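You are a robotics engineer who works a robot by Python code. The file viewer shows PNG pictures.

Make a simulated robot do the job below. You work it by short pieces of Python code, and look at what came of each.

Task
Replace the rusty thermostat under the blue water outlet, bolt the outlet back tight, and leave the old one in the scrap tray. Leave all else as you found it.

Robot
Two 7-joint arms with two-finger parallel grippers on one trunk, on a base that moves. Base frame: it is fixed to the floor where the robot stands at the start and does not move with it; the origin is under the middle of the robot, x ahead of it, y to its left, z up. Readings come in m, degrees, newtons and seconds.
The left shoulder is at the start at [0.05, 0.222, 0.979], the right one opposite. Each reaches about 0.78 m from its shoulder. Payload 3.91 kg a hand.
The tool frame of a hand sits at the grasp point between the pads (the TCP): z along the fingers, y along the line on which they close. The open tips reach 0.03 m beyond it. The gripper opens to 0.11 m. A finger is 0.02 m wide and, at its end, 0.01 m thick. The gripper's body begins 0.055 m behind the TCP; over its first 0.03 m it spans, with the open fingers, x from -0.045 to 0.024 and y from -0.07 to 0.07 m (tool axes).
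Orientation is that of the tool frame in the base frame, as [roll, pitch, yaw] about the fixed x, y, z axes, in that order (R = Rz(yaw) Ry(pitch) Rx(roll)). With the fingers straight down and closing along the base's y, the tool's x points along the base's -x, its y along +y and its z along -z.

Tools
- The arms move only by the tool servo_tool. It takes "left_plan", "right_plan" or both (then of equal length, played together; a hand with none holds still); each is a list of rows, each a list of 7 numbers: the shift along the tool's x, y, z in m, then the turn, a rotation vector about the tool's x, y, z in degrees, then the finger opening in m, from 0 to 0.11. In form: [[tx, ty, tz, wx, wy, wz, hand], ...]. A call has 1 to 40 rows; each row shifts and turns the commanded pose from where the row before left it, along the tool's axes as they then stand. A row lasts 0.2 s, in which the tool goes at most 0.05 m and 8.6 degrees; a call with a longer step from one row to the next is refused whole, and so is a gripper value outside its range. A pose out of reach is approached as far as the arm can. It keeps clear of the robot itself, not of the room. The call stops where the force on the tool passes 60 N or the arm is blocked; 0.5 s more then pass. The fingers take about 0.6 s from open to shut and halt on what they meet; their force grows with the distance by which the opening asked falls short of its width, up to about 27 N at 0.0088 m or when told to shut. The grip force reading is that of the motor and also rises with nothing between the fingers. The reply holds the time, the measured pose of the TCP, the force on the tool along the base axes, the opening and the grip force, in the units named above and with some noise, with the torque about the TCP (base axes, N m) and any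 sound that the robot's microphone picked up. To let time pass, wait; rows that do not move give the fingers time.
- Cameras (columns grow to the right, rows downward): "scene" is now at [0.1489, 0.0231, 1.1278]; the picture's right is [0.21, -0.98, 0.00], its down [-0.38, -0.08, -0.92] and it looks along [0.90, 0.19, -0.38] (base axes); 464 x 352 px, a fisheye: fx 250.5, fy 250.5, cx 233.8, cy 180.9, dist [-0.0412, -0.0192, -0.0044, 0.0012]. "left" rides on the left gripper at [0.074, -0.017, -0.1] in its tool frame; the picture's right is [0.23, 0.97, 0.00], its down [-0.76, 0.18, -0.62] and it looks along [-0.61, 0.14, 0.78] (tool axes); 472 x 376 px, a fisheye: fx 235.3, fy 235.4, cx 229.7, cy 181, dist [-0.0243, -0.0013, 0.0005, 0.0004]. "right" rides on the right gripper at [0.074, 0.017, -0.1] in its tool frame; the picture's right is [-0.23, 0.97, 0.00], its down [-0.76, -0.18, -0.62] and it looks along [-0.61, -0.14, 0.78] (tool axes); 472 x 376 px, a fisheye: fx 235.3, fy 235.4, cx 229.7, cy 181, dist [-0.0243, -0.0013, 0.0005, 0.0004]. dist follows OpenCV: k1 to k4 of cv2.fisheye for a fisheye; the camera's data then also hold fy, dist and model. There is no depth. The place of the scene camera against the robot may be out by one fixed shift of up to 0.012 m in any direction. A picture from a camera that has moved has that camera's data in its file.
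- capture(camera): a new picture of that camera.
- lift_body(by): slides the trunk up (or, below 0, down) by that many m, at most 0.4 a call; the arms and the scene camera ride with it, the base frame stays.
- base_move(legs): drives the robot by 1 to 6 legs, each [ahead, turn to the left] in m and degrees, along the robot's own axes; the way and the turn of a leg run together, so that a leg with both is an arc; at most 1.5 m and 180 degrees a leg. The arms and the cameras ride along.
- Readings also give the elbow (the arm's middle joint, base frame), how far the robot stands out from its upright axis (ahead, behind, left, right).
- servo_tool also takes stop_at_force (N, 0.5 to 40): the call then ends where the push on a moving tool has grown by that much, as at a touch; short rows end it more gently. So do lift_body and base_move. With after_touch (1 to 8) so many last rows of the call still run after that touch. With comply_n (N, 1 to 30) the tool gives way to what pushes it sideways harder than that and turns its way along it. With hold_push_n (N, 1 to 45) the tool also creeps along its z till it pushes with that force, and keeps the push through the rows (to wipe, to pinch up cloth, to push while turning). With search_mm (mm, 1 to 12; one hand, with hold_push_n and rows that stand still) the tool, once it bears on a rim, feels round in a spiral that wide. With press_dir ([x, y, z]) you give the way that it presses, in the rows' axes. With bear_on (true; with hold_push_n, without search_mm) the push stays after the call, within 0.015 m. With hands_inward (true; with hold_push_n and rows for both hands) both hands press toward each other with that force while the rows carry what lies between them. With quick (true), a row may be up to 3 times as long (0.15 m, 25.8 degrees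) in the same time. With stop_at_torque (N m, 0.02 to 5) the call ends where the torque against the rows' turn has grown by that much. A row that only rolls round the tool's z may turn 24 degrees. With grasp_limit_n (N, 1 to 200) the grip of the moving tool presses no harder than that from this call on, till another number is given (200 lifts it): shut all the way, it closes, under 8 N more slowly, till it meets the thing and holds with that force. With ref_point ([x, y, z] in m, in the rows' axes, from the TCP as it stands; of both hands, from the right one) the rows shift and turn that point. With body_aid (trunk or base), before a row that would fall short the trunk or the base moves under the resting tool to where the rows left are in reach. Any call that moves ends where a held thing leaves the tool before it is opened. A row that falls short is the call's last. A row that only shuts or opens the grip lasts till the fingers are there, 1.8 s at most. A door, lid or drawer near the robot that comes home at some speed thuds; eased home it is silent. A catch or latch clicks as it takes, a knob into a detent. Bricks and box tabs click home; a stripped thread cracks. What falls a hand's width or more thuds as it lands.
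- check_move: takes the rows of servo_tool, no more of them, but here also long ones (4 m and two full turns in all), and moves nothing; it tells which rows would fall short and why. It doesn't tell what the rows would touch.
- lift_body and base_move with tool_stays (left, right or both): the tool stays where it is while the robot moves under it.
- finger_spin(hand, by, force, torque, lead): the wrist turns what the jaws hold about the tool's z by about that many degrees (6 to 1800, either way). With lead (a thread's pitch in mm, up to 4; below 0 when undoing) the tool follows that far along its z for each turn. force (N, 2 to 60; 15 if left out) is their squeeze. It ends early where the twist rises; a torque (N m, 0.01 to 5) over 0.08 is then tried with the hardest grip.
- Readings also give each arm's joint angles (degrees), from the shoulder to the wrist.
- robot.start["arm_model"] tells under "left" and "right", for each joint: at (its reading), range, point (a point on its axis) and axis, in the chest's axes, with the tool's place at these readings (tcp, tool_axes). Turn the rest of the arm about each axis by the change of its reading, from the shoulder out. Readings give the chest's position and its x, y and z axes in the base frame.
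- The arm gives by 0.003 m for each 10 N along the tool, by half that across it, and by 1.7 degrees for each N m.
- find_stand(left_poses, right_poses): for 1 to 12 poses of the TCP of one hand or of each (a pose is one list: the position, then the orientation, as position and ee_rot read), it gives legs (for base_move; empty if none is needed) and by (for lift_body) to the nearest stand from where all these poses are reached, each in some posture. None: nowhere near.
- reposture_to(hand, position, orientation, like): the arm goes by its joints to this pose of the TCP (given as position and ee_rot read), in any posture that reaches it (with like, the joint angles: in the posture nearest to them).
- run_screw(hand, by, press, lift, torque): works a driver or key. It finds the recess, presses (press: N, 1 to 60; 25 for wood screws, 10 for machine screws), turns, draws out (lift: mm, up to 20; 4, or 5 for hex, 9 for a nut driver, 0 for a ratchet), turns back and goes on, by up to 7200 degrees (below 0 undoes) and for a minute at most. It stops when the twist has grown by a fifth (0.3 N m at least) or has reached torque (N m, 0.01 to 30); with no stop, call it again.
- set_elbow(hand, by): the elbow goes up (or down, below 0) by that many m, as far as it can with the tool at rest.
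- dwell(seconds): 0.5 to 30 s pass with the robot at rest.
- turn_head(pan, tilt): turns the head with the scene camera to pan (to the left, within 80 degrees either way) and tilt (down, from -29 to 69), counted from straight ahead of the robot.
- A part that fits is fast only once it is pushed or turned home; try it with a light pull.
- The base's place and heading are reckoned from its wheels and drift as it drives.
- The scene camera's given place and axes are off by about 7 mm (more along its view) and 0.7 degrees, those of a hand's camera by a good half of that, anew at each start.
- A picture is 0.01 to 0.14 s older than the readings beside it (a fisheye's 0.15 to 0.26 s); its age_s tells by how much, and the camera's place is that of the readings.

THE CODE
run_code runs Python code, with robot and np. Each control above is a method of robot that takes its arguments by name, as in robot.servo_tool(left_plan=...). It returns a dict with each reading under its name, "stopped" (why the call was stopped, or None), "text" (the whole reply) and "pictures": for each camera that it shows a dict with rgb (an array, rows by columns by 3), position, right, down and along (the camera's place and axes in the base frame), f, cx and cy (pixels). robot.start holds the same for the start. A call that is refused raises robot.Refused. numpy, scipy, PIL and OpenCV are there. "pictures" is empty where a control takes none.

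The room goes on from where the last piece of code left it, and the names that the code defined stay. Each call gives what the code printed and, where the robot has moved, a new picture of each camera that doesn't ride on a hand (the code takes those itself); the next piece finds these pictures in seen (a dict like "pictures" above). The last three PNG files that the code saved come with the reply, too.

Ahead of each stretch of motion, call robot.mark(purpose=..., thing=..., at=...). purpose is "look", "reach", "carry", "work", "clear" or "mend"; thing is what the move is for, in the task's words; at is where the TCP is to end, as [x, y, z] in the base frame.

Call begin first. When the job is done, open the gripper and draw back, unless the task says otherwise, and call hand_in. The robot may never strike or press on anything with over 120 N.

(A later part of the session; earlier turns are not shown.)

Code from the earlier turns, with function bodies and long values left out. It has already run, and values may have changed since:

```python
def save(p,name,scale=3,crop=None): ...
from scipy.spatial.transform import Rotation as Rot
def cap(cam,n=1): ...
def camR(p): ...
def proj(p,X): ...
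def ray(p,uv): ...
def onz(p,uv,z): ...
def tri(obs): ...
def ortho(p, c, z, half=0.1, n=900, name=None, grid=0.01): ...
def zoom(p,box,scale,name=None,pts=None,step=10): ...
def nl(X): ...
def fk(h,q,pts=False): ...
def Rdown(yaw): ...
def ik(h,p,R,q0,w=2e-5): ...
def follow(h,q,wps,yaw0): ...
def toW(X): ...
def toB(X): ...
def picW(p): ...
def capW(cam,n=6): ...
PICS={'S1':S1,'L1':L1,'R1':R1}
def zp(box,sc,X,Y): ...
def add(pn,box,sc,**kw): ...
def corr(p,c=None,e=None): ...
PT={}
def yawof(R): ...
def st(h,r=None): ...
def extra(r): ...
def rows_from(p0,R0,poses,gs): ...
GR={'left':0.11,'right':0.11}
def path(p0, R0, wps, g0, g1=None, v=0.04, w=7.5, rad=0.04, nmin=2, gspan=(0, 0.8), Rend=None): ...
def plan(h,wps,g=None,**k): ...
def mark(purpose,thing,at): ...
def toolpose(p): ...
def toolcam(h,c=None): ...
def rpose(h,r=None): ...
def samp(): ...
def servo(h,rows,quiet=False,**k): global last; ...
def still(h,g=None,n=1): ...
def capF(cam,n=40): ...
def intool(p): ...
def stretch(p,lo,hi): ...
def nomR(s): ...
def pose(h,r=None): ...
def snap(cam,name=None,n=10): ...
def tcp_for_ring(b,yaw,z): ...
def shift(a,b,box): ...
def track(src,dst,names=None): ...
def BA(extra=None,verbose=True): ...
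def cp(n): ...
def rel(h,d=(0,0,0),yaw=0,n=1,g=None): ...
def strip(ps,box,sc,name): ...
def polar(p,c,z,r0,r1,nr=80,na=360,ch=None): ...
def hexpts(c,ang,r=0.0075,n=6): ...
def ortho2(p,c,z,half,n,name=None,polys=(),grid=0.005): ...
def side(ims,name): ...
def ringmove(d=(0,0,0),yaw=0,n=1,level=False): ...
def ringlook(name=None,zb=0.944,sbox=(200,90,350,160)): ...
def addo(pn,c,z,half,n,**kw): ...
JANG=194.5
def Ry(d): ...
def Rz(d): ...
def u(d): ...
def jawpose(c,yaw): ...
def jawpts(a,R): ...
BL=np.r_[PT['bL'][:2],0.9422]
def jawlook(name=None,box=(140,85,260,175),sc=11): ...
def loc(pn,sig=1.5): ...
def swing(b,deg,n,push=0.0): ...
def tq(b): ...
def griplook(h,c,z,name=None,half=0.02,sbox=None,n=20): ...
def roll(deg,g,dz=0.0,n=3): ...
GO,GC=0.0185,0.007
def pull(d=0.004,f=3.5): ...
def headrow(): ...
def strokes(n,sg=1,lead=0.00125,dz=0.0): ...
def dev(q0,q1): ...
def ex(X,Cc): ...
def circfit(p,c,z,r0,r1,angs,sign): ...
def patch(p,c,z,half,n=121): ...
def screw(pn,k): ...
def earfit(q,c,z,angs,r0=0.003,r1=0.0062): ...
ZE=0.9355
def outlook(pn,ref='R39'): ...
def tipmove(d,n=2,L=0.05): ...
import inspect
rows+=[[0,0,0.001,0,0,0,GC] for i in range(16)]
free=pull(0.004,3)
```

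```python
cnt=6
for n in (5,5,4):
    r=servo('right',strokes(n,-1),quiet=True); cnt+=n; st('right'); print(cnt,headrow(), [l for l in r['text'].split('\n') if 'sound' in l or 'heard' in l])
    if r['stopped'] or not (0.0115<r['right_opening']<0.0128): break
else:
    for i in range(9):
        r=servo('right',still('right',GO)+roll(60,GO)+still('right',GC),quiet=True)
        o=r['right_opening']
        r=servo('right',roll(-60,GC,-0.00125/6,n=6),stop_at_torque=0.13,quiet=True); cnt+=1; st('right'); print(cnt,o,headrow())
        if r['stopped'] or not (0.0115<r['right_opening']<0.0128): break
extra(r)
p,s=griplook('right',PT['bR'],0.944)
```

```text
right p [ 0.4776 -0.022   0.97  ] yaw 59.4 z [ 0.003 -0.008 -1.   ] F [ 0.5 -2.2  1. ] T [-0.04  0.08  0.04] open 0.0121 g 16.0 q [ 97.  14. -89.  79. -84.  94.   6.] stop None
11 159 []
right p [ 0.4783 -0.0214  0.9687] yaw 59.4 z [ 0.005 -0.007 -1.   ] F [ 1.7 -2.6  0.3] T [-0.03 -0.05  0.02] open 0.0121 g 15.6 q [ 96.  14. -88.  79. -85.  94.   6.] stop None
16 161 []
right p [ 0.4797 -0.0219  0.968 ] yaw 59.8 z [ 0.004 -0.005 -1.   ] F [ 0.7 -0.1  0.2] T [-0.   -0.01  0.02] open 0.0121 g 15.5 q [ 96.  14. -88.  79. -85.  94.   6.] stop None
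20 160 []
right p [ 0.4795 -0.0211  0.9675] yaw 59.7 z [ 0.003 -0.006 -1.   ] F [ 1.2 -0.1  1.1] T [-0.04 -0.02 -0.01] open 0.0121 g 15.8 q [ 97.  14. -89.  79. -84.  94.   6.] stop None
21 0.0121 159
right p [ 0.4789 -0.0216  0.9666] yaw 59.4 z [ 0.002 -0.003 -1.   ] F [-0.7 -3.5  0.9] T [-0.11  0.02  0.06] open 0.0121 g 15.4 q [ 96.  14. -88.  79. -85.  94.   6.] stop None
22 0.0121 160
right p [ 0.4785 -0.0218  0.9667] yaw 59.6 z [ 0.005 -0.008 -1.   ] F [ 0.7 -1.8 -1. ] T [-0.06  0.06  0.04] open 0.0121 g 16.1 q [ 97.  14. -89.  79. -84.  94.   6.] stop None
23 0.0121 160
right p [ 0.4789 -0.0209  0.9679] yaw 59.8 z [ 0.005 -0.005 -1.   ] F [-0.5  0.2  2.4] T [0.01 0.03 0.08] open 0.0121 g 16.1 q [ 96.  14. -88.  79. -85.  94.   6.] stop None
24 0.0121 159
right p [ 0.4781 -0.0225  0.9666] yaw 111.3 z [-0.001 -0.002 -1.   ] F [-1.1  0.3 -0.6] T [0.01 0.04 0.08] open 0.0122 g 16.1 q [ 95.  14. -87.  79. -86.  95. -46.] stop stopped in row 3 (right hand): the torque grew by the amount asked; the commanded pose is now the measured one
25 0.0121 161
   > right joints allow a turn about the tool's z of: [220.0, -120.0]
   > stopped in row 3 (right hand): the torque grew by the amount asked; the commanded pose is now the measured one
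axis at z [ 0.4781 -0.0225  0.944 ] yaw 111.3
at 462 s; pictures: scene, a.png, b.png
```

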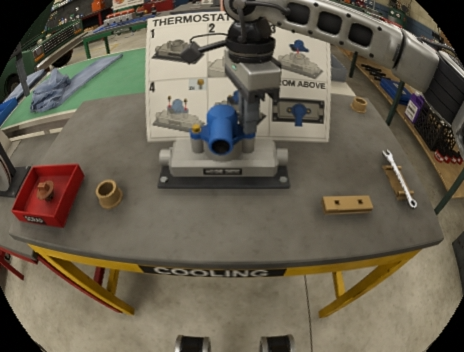

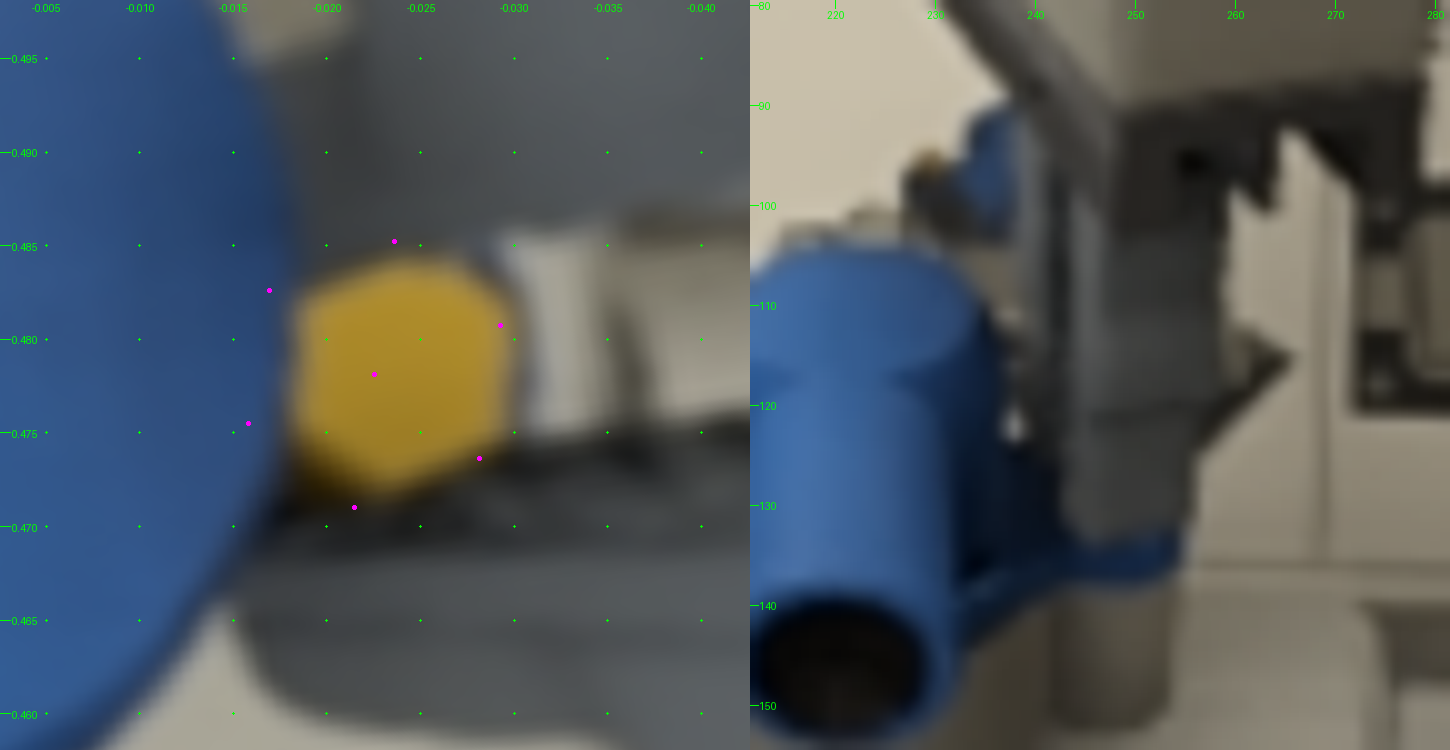

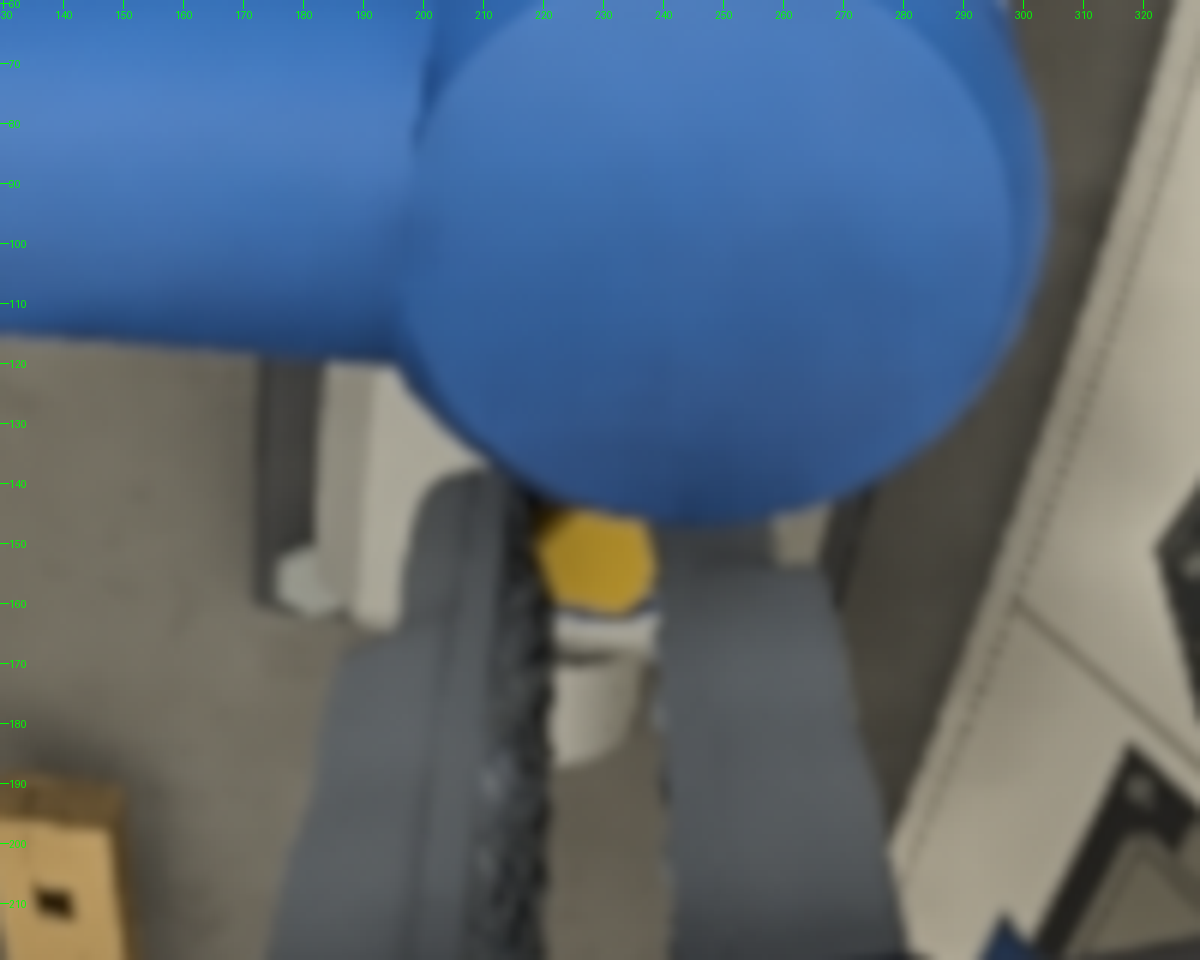

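```python
mark('clear','right bolt',(0.4781,-0.0225,1.0))
r=servo('right',still('right',0.021)+rel('right',(0,0,0.034),n=3,g=0.021)+still('right',0.021,1))
p,s=griplook('right',PT['bR'],0.944,'seatR')
s=snap('scene','snug',20); zoom(s,(175,100,275,165),14,'b.png')
```

```text
right p [ 0.4791 -0.0222  1.001 ] yaw 110.9 z [-0.002 -0.002 -1.   ] F [-0.8 -0.4 -0.4] T [ 0.04 -0.05  0.02] open 0.0212 g 0.0 q [ 98.  13. -85.  77. -84.  99. -46.] stop None
   > right joints allow a turn about the tool's z of: [220.0, -120.0]
axis at z [ 0.4789 -0.0223  0.944 ] yaw 110.9
at 464 s; pictures: scene, a.png, b.png
```

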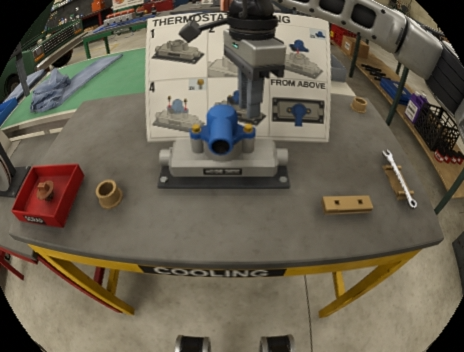

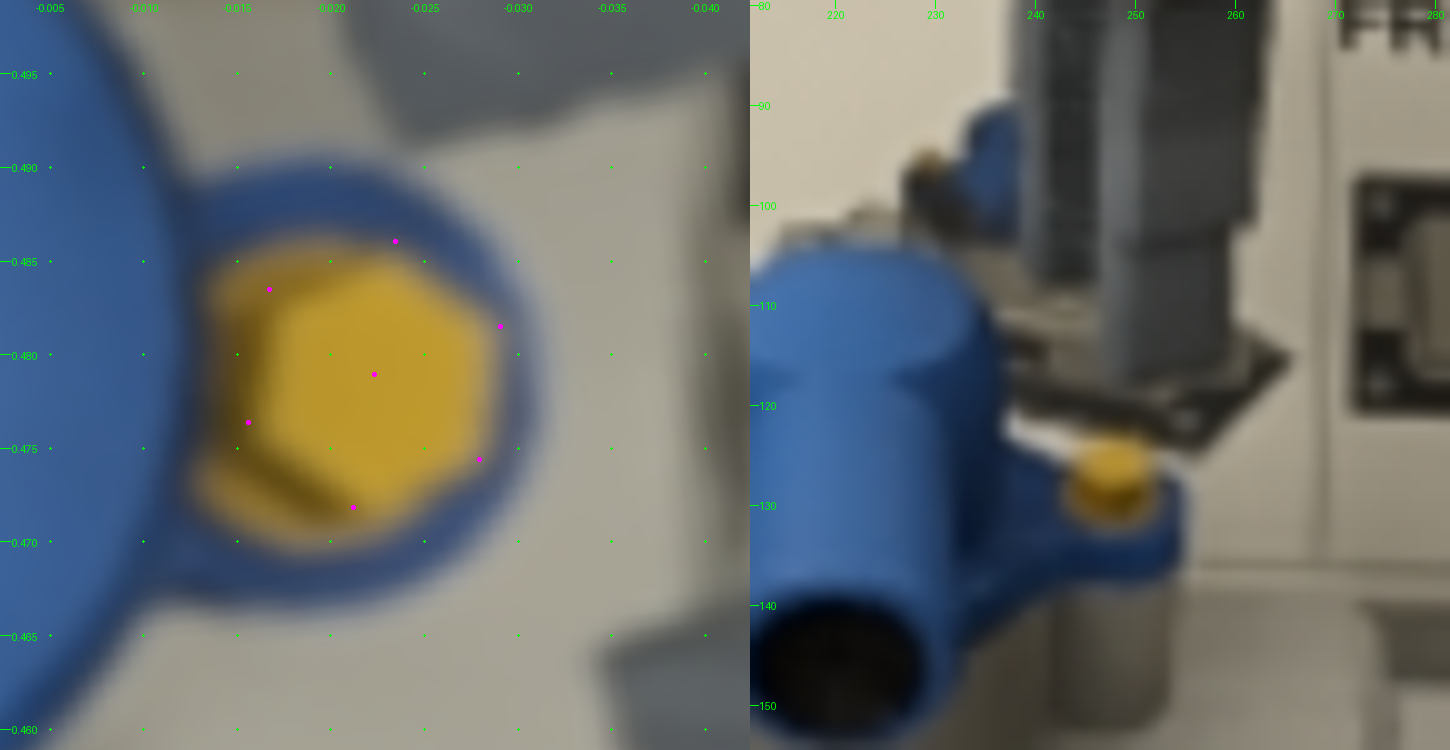

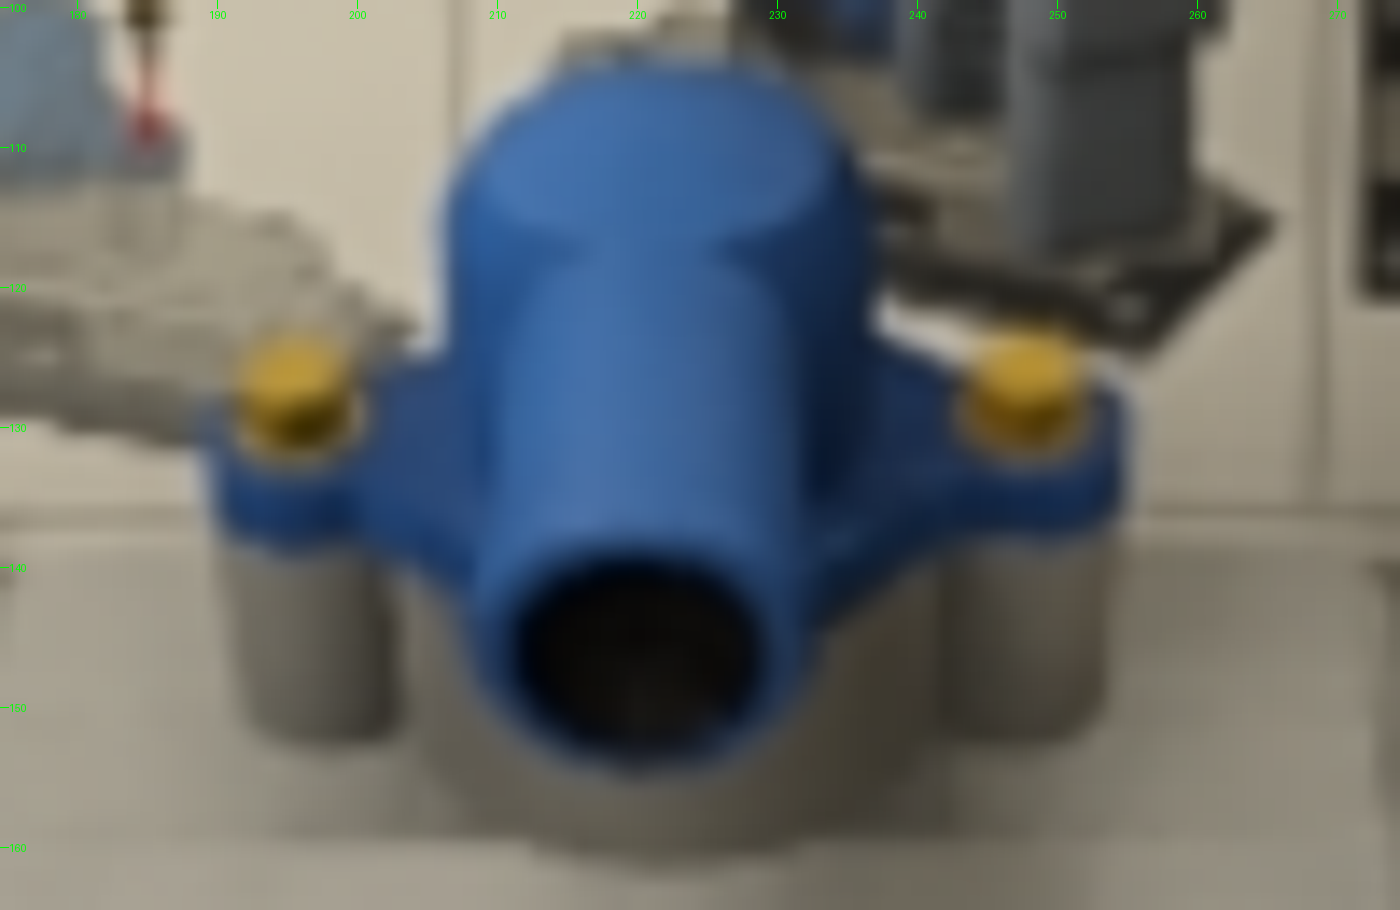

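```python
a,R=pose('right')
mark('reach','wrench',(0.4425,-0.367,0.874))
rows=plan('right',[((a[0],a[1]-0.005,1.025),None),((0.4425,-0.367,0.99),179.6),((0.4425,-0.367,0.905),179.6)],g=0.026,v=0.035,w=7,rad=0.03)
print(len(rows))
r=servo('right',rows+still('right',0.026,2))
p=snap('right','wr3',12); a,R=p['tool']; t=a+R[:,2]*(0.86-a[2])/R[2,2]; print(t)
ortho2(corr(p),(0.44,-0.367),0.86,0.1,1100,'a.png',polys=[[t[:2]]],grid=0.01)
zoom(p,(0,0,472,376),2,'b.png')
```

```text
15
right p [ 0.4431 -0.3679  0.9046] yaw 179.8 z [ 0.002 -0.003 -1.   ] F [-1.2 -0.1 -0.4] T [-0.   -0.03 -0.02] open 0.0245 g 0.0 q [  86.   68.  -86.   97.  -92.   90. -151.] stop None
   > left_mean force: [0.17, 0.05, 0.09]
   > right_mean force: [-0.02, 0.38, -0.07]
   > right joints allow a turn about the tool's z of: [320.0, -20.0]
[ 0.4432 -0.368   0.86  ]
at 467 s; pictures: scene, a.png, b.png
```

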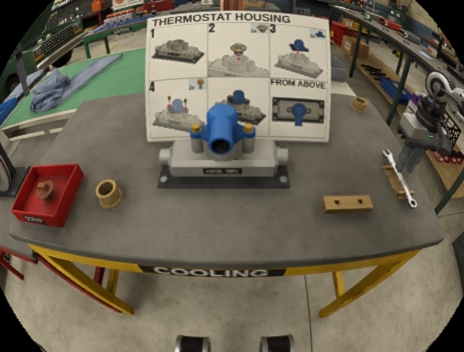

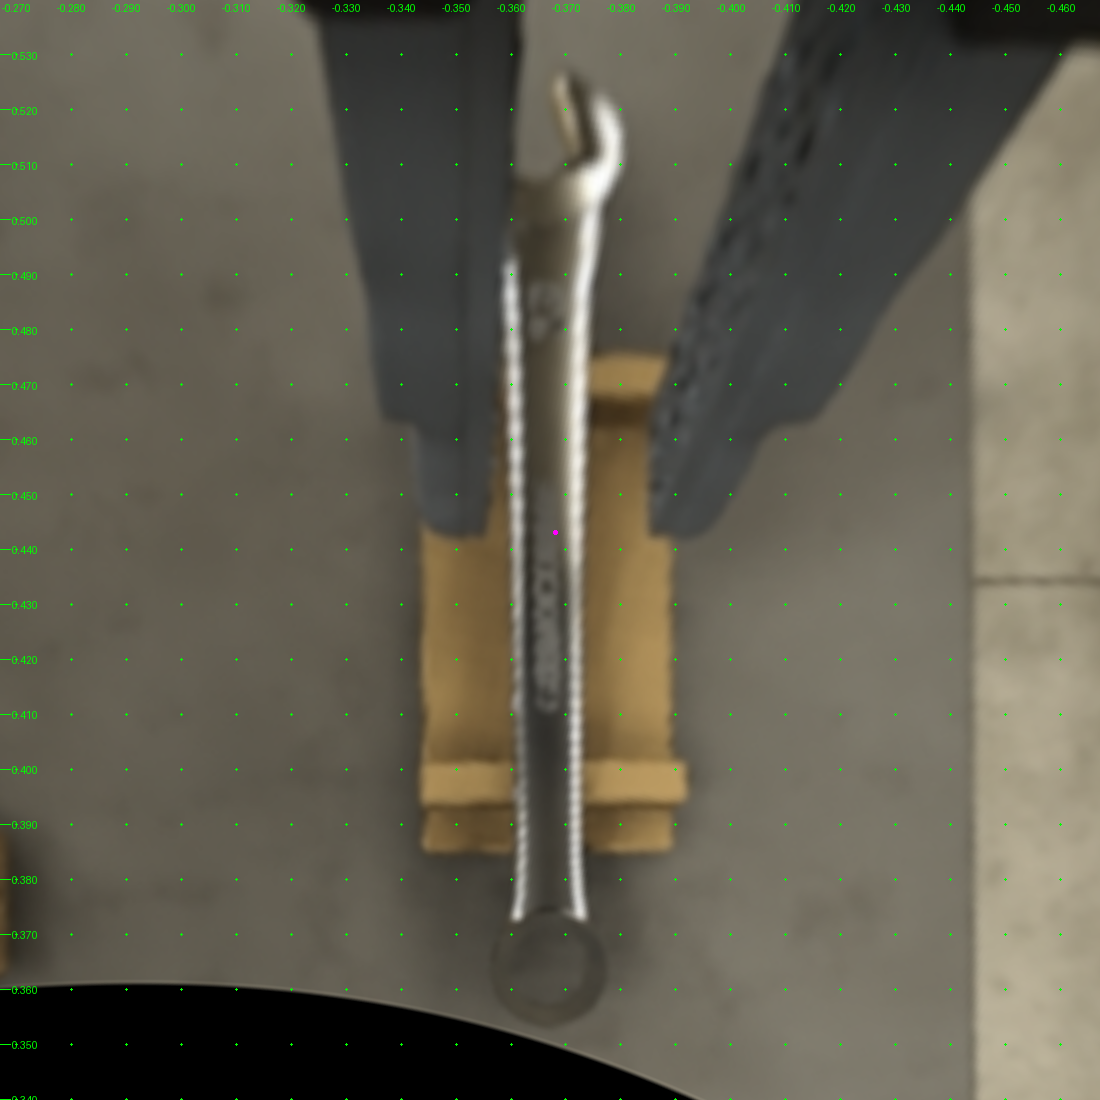

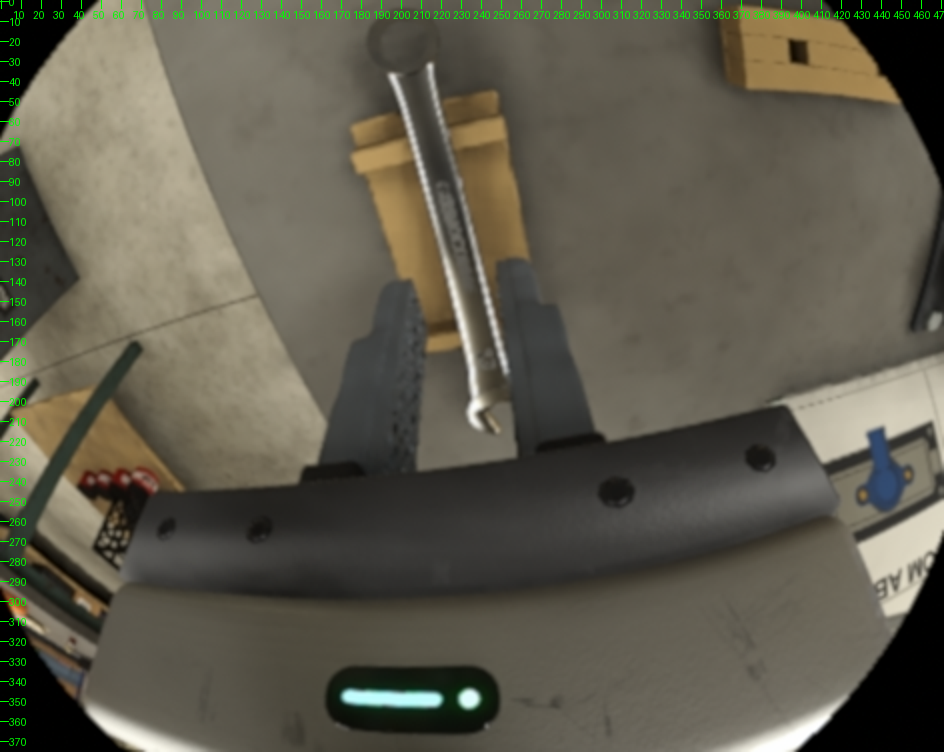

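```python
rows=plan('right',[((0.4428,-0.3668,0.885),179.9),((0.4428,-0.3668,0.8742),179.9)],g=0.022,v=0.005,w=5,rad=0.002)
r=servo('right',rows+still('right',0.022,1),stop_at_force=3)
r=servo('right',still('right',0.0,1),grasp_limit_n=10)
r=servo('right',still('right',0.0,2),grasp_limit_n=200)
WPICK=pose('right')
p=snap('right','wr4',12); a,R=p['tool']; t=a+R[:,2]*(0.86-a[2])/R[2,2]; print(t)
ortho2(corr(p),(0.44,-0.367),0.86,0.1,1100,'a.png',polys=[[t[:2]]],grid=0.01)
s=snap('scene','wr4s',12); zoom(s,(365,125,445,220),10,'b.png')
```

```text
right p [ 0.4426 -0.3649  0.8745] yaw 179.8 z [ 0.001 -0.002 -1.   ] F [ 0.1  0.1 -1.1] T [-0.   -0.01  0.02] open 0.021 g 0.0 q [  82.   67.  -87.   97.  -94.   86. -150.] stop None
   > right joints allow a turn about the tool's z of: [320.0, -20.0]
right p [ 0.4422 -0.3667  0.8741] yaw 179.8 z [ 0.001  0.003 -1.   ] F [-0.3 -0.7  0.8] T [-0.02 -0.02  0.01] open 0.0132 g 7.8 q [  82.   67.  -87.   96.  -93.   86. -151.] stop None
   > left_mean force: [-0.06, -0.05, 0.06]
   > right_mean force: [0.1, -0.12, 0.06]
   > right joints allow a turn about the tool's z of: [320.0, -20.0]
right p [ 0.4422 -0.3667  0.8741] yaw 179.8 z [ 0.001  0.003 -1.   ] F [-0.5  1.2  0.3] T [-0.01  0.04  0.03] open 0.013 g 24.5 q [  82.   67.  -87.   96.  -93.   86. -151.] stop None
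   > left_mean force: [0.35, -0.25, -0.03]
   > right_mean force: [-0.09, 0.04, 0.06]
   > right joints allow a turn about the tool's z of: [320.0, -20.0]
[ 0.4422 -0.3667  0.86  ]
at 472 s; pictures: scene, a.png, b.png
```

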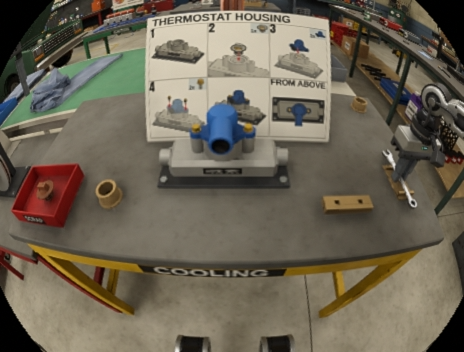

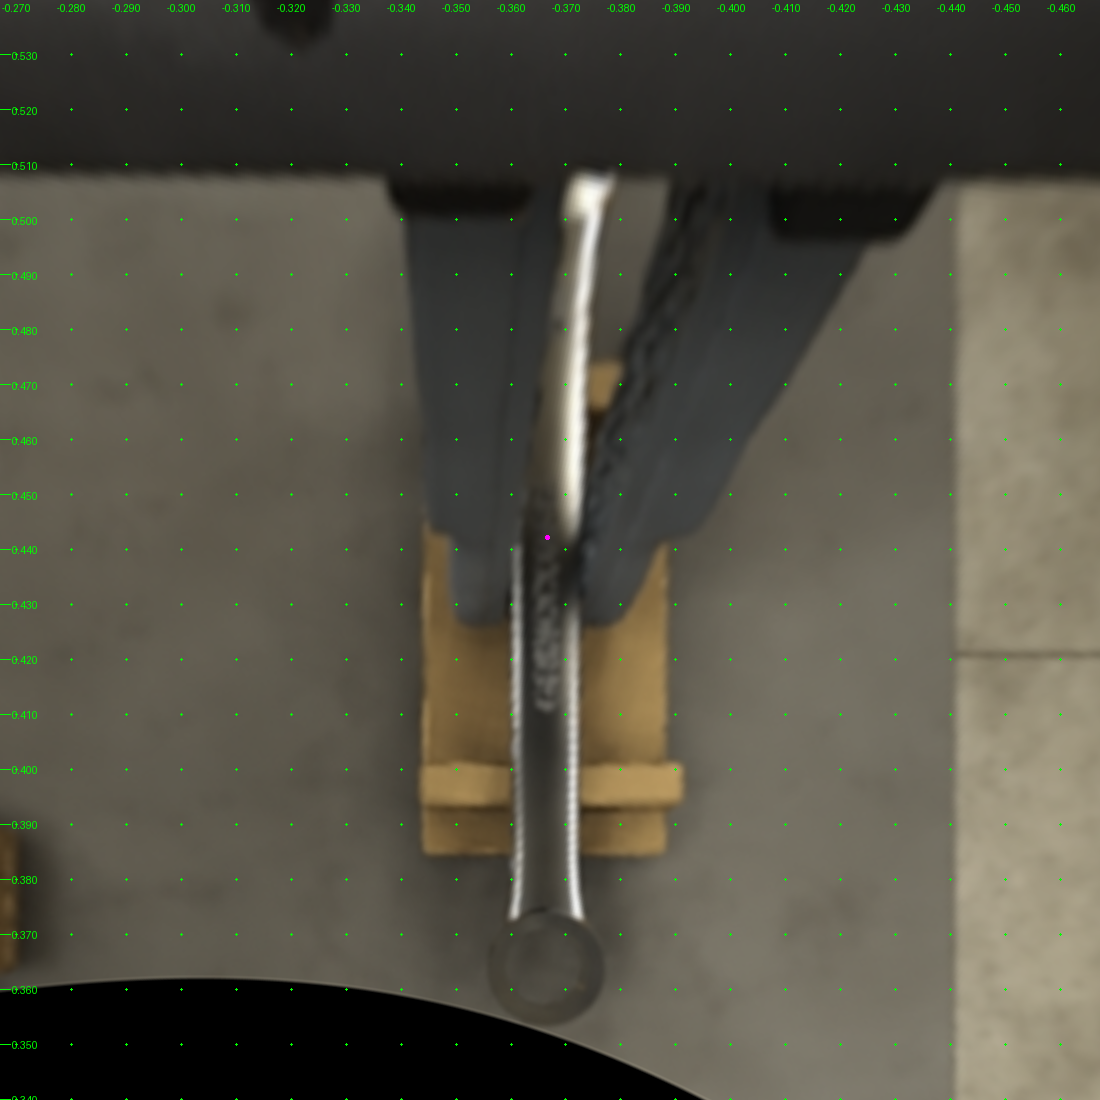

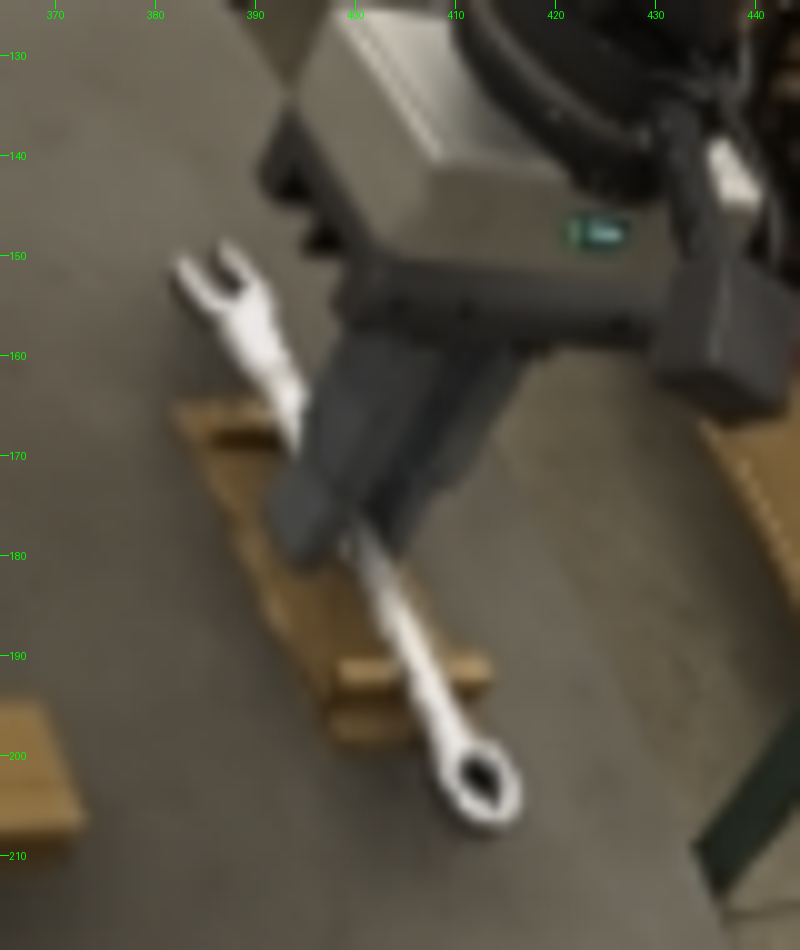

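```python
PITCH=0.0; JAW=np.array([-0.0728,0.0028,0.0156])
yL=160.3
pre,Rp=jawpose(BL-0.022*u(yL+JANG)+np.array([0,0,0.002]),yL); on,_=jawpose(BL,yL); print(pre,on)
a,R=pose('right')
mark('carry','wrench',on)
rows=rel('right',(0,0,0.012),n=2)
rows+=path(a+np.array([0,0,0.012]),R,[(np.array([a[0],a[1],0.95]),179.8),(np.array([0.40,-0.15,1.035]),None),(np.array([pre[0],pre[1],1.035]),yL),(pre,yL)],0.0,None,v=0.024,w=5,rad=0.025)
print(len(rows))
r=servo('right',rows+still('right',0.0,2))
p,s=jawlook('preL')
a,R=p['tool']; ortho2(corr(p),a[:2],a[2]-0.0141,0.1,1000,'b.png',polys=[[(a+R@np.array([0.0786,0,0.0141]))[:2],a[:2]]],grid=0.01)
```

```text
[0.3876 0.0918 0.9598] [0.4096 0.0898 0.9578]
30
right p [0.3889 0.0932 0.9592] yaw 160.5 z [ 0.004  0.002 -1.   ] F [-1.3 -0.6 -0.7] T [-0.    0.04 -0.02] open 0.013 g 24.5 q [ 99.  -2. -92.  83. -81.  89. -76.] stop None
   > left_mean force: [0.25, -0.12, 0.16]
   > right_mean force: [0.09, 0.13, -0.6]
   > right joints allow a turn about the tool's z of: [270.0, -90.0]
jaw [0.4585 0.0715 0.9438] yaw 160.5
at 478 s; pictures: scene, a.png, b.png
```

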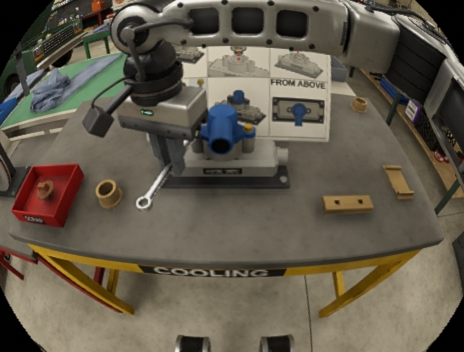

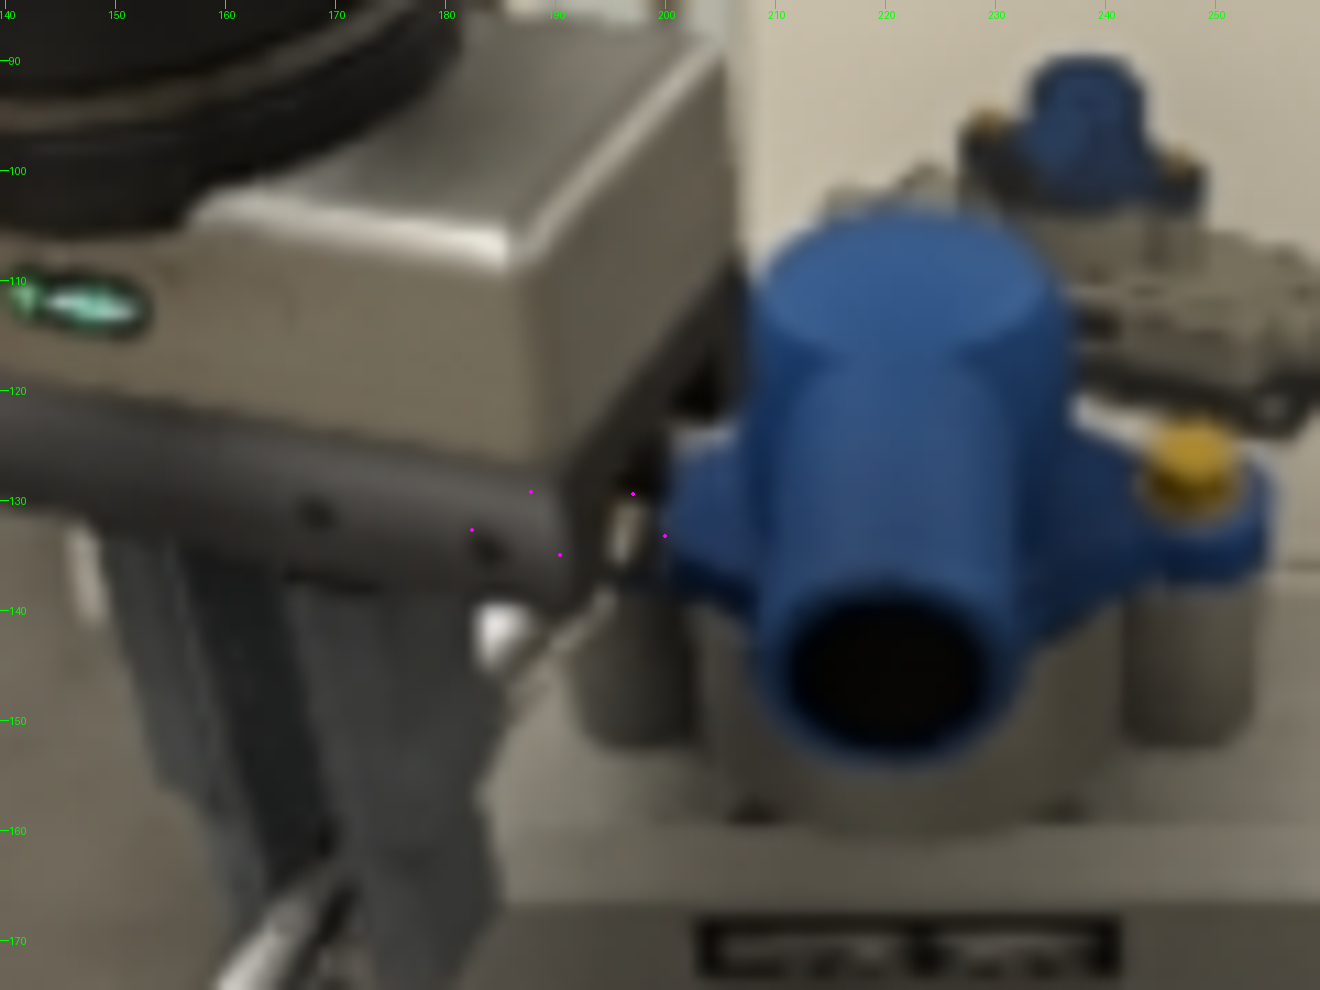

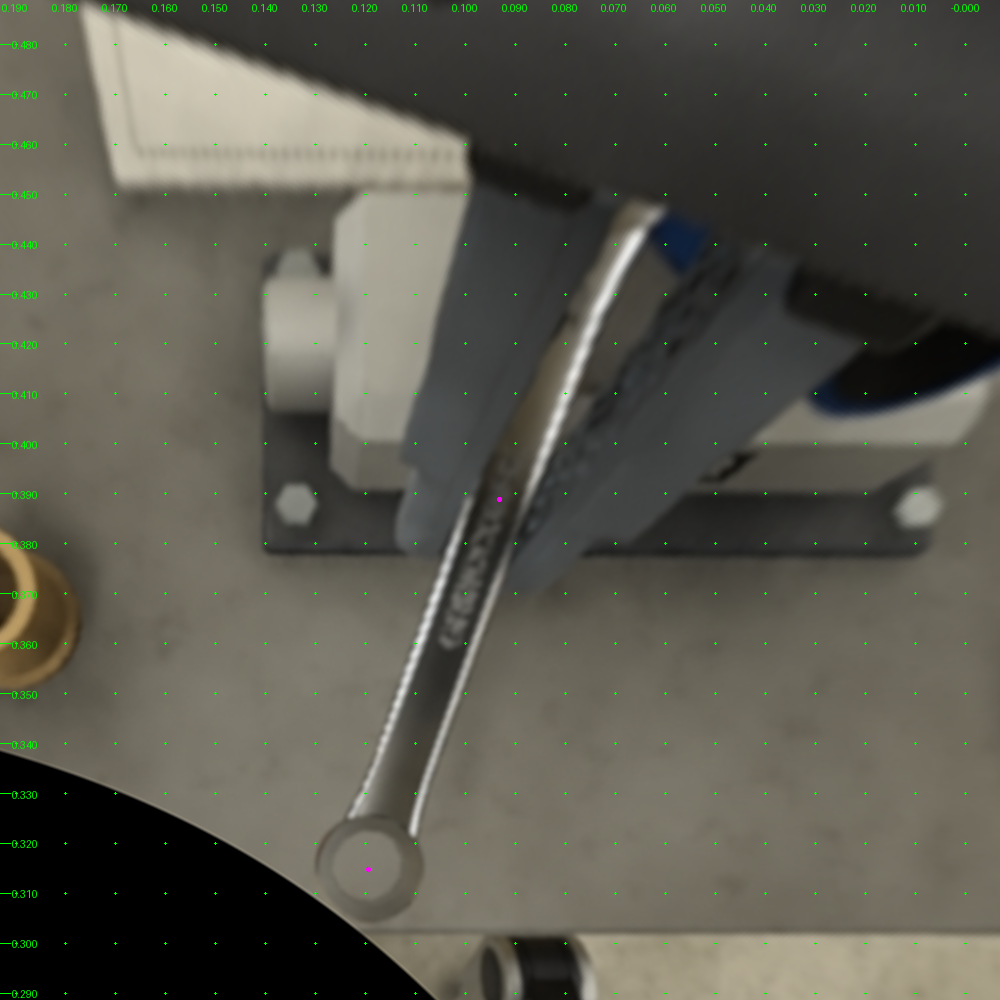

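```python
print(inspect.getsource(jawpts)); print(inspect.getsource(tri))
a,R=p['tool']; ring=a+R@np.array([0.0786,0,0.0135])
i1=zoom(s,(125,165,185,220),12,pts=proj(corr(s),np.array([ring])))
a0,R0=PICS['wr4']['tool']; ring0=a0+R0@np.array([0.0786,0,0.0135])
i2=zoom(PICS['wr4s'],(370,140,430,215),9,pts=proj(corr(PICS['wr4s']),np.vstack([[ring0],jawpts(a0,R0)])))
side([i1,i2],'a.png')
pl=snap('left',None,12); uv=proj(corr(pl),np.vstack([jawpts(a,R),[BL]])); print(uv)
c=uv[-1].astype(int)
side([zoom(pl,(0,0,472,376),2),zoom(pl,(max(c[0]-50,0),max(c[1]-35,0),c[0]+30,c[1]+35),10,pts=uv)],'b.png')
side([zoom(PICS['wr4'],(160,0,260,80),7),zoom(p,(160,0,260,80),7)],'c.png')
```

```text
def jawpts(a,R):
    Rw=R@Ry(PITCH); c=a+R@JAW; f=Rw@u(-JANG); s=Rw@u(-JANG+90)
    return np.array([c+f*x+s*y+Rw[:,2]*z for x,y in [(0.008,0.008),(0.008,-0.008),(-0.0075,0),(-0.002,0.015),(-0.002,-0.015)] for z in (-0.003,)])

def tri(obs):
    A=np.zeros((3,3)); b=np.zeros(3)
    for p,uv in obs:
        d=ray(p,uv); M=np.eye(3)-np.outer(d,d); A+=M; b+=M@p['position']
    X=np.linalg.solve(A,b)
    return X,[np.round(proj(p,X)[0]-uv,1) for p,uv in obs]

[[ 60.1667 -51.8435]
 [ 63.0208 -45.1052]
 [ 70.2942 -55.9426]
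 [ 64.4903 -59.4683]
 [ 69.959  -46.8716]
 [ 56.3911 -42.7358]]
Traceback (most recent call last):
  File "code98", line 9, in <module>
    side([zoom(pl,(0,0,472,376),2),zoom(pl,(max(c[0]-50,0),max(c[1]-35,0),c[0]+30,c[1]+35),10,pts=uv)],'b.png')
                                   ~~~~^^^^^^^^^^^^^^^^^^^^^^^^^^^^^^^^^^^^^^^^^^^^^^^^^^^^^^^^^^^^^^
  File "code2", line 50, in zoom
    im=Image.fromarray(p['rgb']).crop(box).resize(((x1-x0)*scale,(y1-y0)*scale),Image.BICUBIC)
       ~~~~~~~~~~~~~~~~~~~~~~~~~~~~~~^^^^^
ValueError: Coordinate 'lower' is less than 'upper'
at 478 s; pictures: a.png
```

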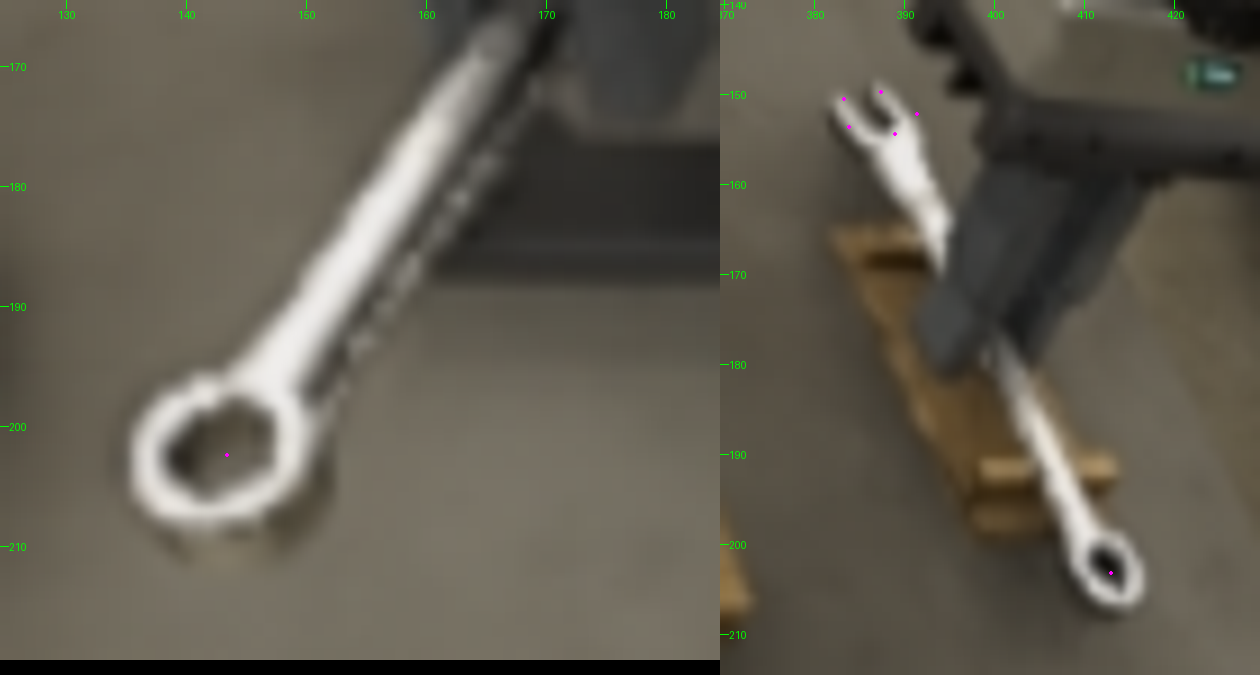

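```python
def jawerr(b,y):
    a,R=pose('right'); j=a+R@JAW; d=j-b; f=u(y+JANG); sdir=u(y+JANG+90)
    print('jaw along %.1f side %.1f up %.1f mm, yaw %.1f'%(1e3*d@f,1e3*d@sdir,1e3*d[2],yawof(R)))
def jawrows(pts,y,ns):
    a,R=pose('right'); out=[]; c0=a+R@JAW; R0=R
    for c,n in zip(pts,ns):
        _,R1=jawpose(c,y); rv=Rot.from_matrix(R1@R0.T).as_rotvec()
        for t in np.arange(1,n+1)/n:
            Q=Rot.from_rotvec(rv*t).as_matrix()@R0; out.append((c0+(c-c0)*t-Q@JAW,Q))
        c0=c; R0=R1
    return rows_from(a,R,out,[GR['right']]*len(out))
f=u(yL+JANG)
r=servo('right',jawrows([BL-0.016*f,BL+0.003*f],yL,[3,12]),stop_at_force=4)
jawerr(BL,yL)
p,s=jawlook('onL')
side([zoom(PICS['wr4'],(160,0,260,80),7),zoom(p,(160,0,260,80),7)],'c.png')
```

```text
right p [0.3961 0.0903 0.958 ] yaw 160.2 z [ 0.001 -0.001 -1.   ] F [-0.6 -0.3 -0.4] T [-0.01 -0.01 -0.04] open 0.013 g 24.4 q [ 99.  -2. -92.  82. -81.  90. -77.] stop stopped in row 7 (right hand): the force on the tool changed by as much as was asked; the commanded pose now lies on the row's line, as far along as the tool got
   > right joints allow a turn about the tool's z of: [270.0, -90.0]
   > stopped in row 7 (right hand): the force on the tool changed by as much as was asked; the commanded pose now lies on the row's line, as far along as the tool got
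jaw along -13.5 side -0.9 up 0.3 mm, yaw 160.2
jaw [0.4655 0.0682 0.9425] yaw 160.2
at 480 s; pictures: scene, a.png, c.png
```

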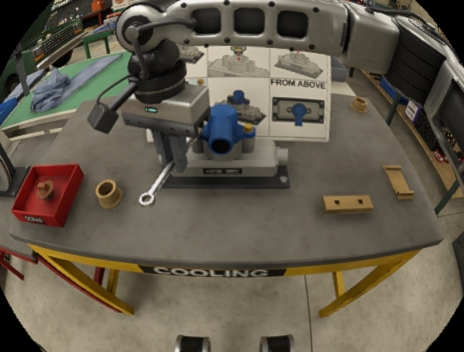

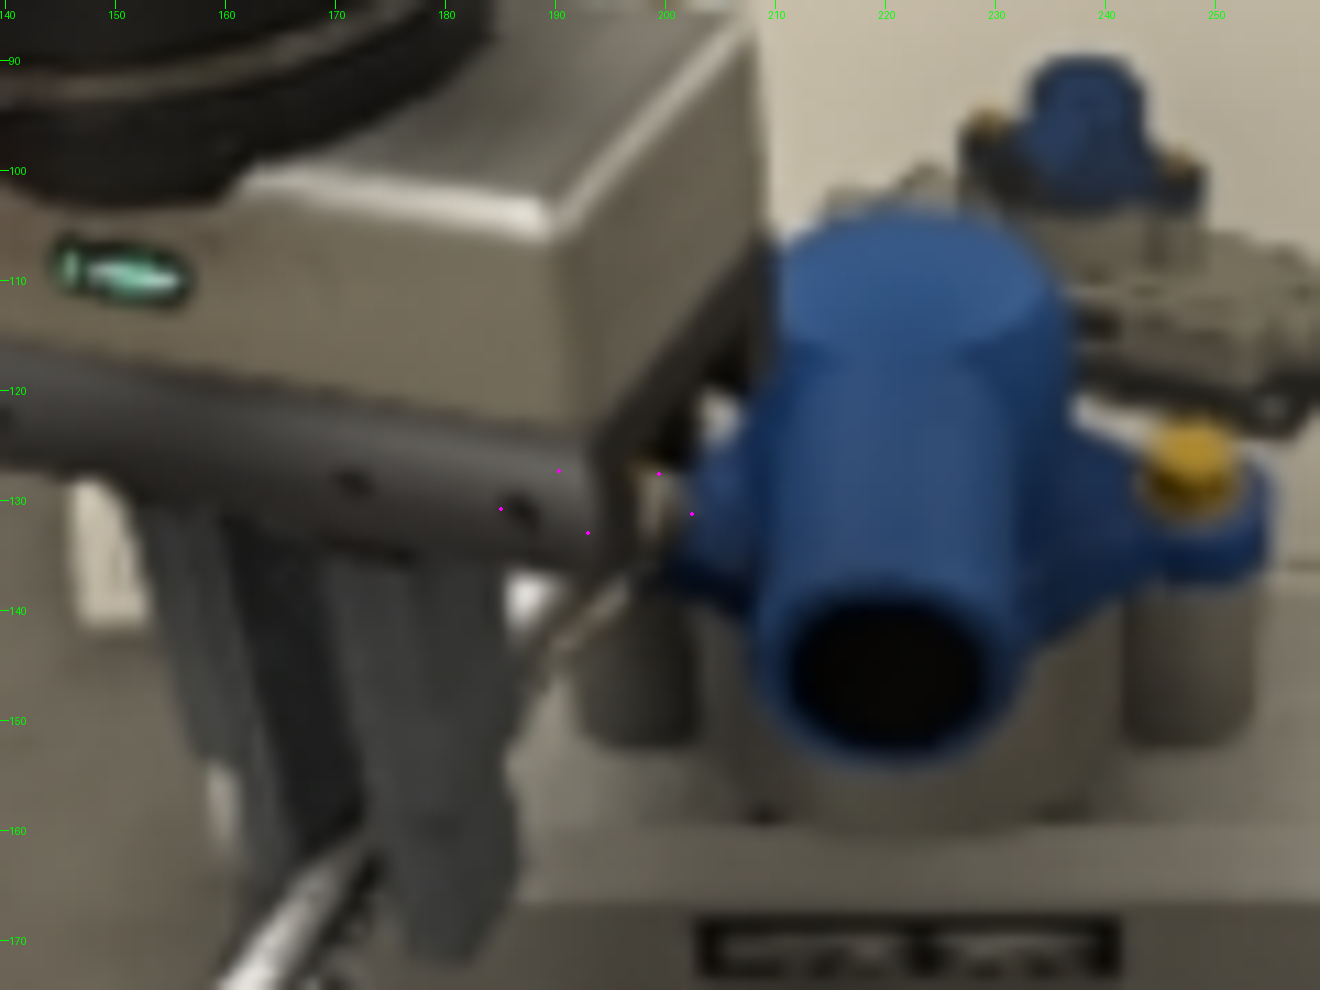

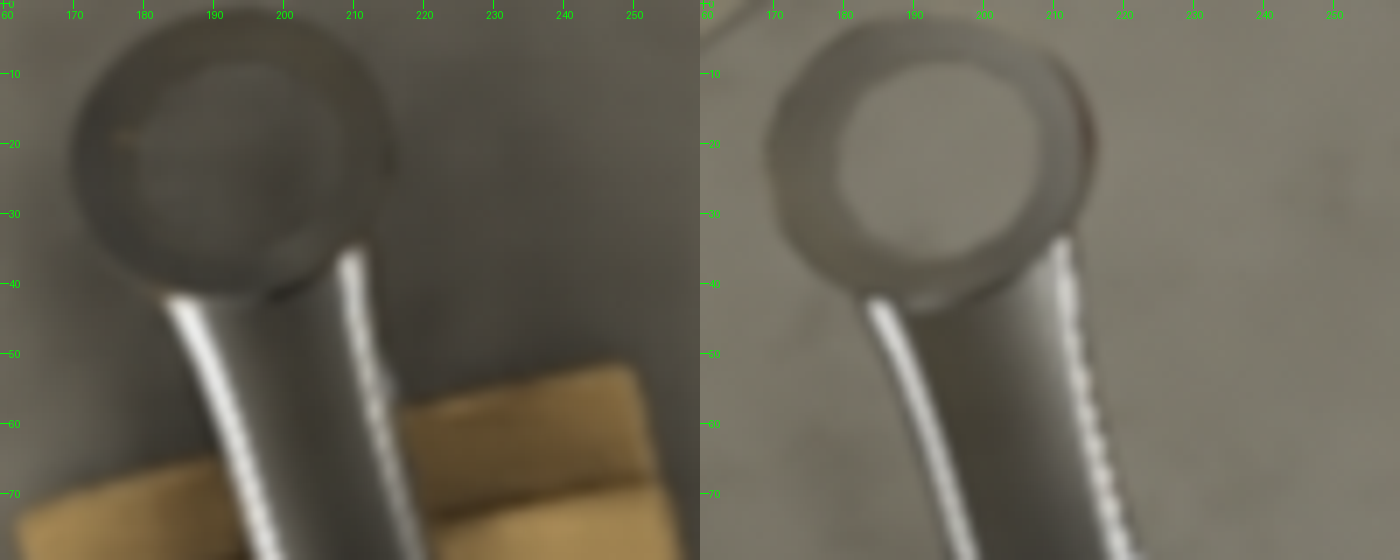

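```python
s=snap('scene','touchL',40); a,R=pose('right')
def bright(s,g=0.6):
    q=dict(s); q['rgb']=(255*(s['rgb']/255.0)**g).astype(np.uint8); return q
def jawout(a,R,z=-0.003):
    Rw=R@Ry(PITCH); c=a+R@JAW; f=Rw@u(-JANG); sd=Rw@u(-JANG+90)
    return np.array([c+f*x+sd*y+Rw[:,2]*z for x in np.linspace(-0.004,0.009,6) for y in (-0.0064,0.0064)])
hexL=np.array([PT['bL']+0.0069*u(55+60*k) for k in range(6)])
box=(183,118,211,146)
side([zoom(bright(s),box,26,pts=proj(corr(s),np.vstack([jawout(a,R),hexL]))),zoom(bright(PICS['snug']),box,26,pts=proj(corr(PICS['snug']),hexL))],'a.png')
p3=PICS['wr3']; a0,R0=WPICK
ortho2(corr(p3),(0.512,-0.365),0.8612,0.025,900,'b.png',polys=[jawout(a0,R0)[:,:2]])
print(list(PICS))
```

```text
['S1', 'L1', 'R1', 'S2', 'L2', 'R2', 'R3', 'S3', 'R4', 'R6', 'S6', 'R7', 'S7', 'L7', 'R8', 'S8', 'R9', 'S9', 'R12', 'R13', 'S13', 'R18', 'S18', 'L18', 'R17', 'R14', 'R19', 'S19', 'R20', 'R22', 'R23', 'R26', 'R27', 'R32', 'R34', 'R37', 'R38', 'S38', 'R39', 'S39', 'R40', 'S40', 'L40', 'L41a', 'L41', 'L42', 'S44', 'L45', 'L47', 'L48', 'R50', 'S50', 'R51', 'R52', 'R53', 'R54', 'R55', 'seatL', 'seatR', 'snug', 'wr3', 'wr4', 'wr4s', 'preL', 'onL', 'touchL']
at 480 s; pictures: a.png, b.png
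```

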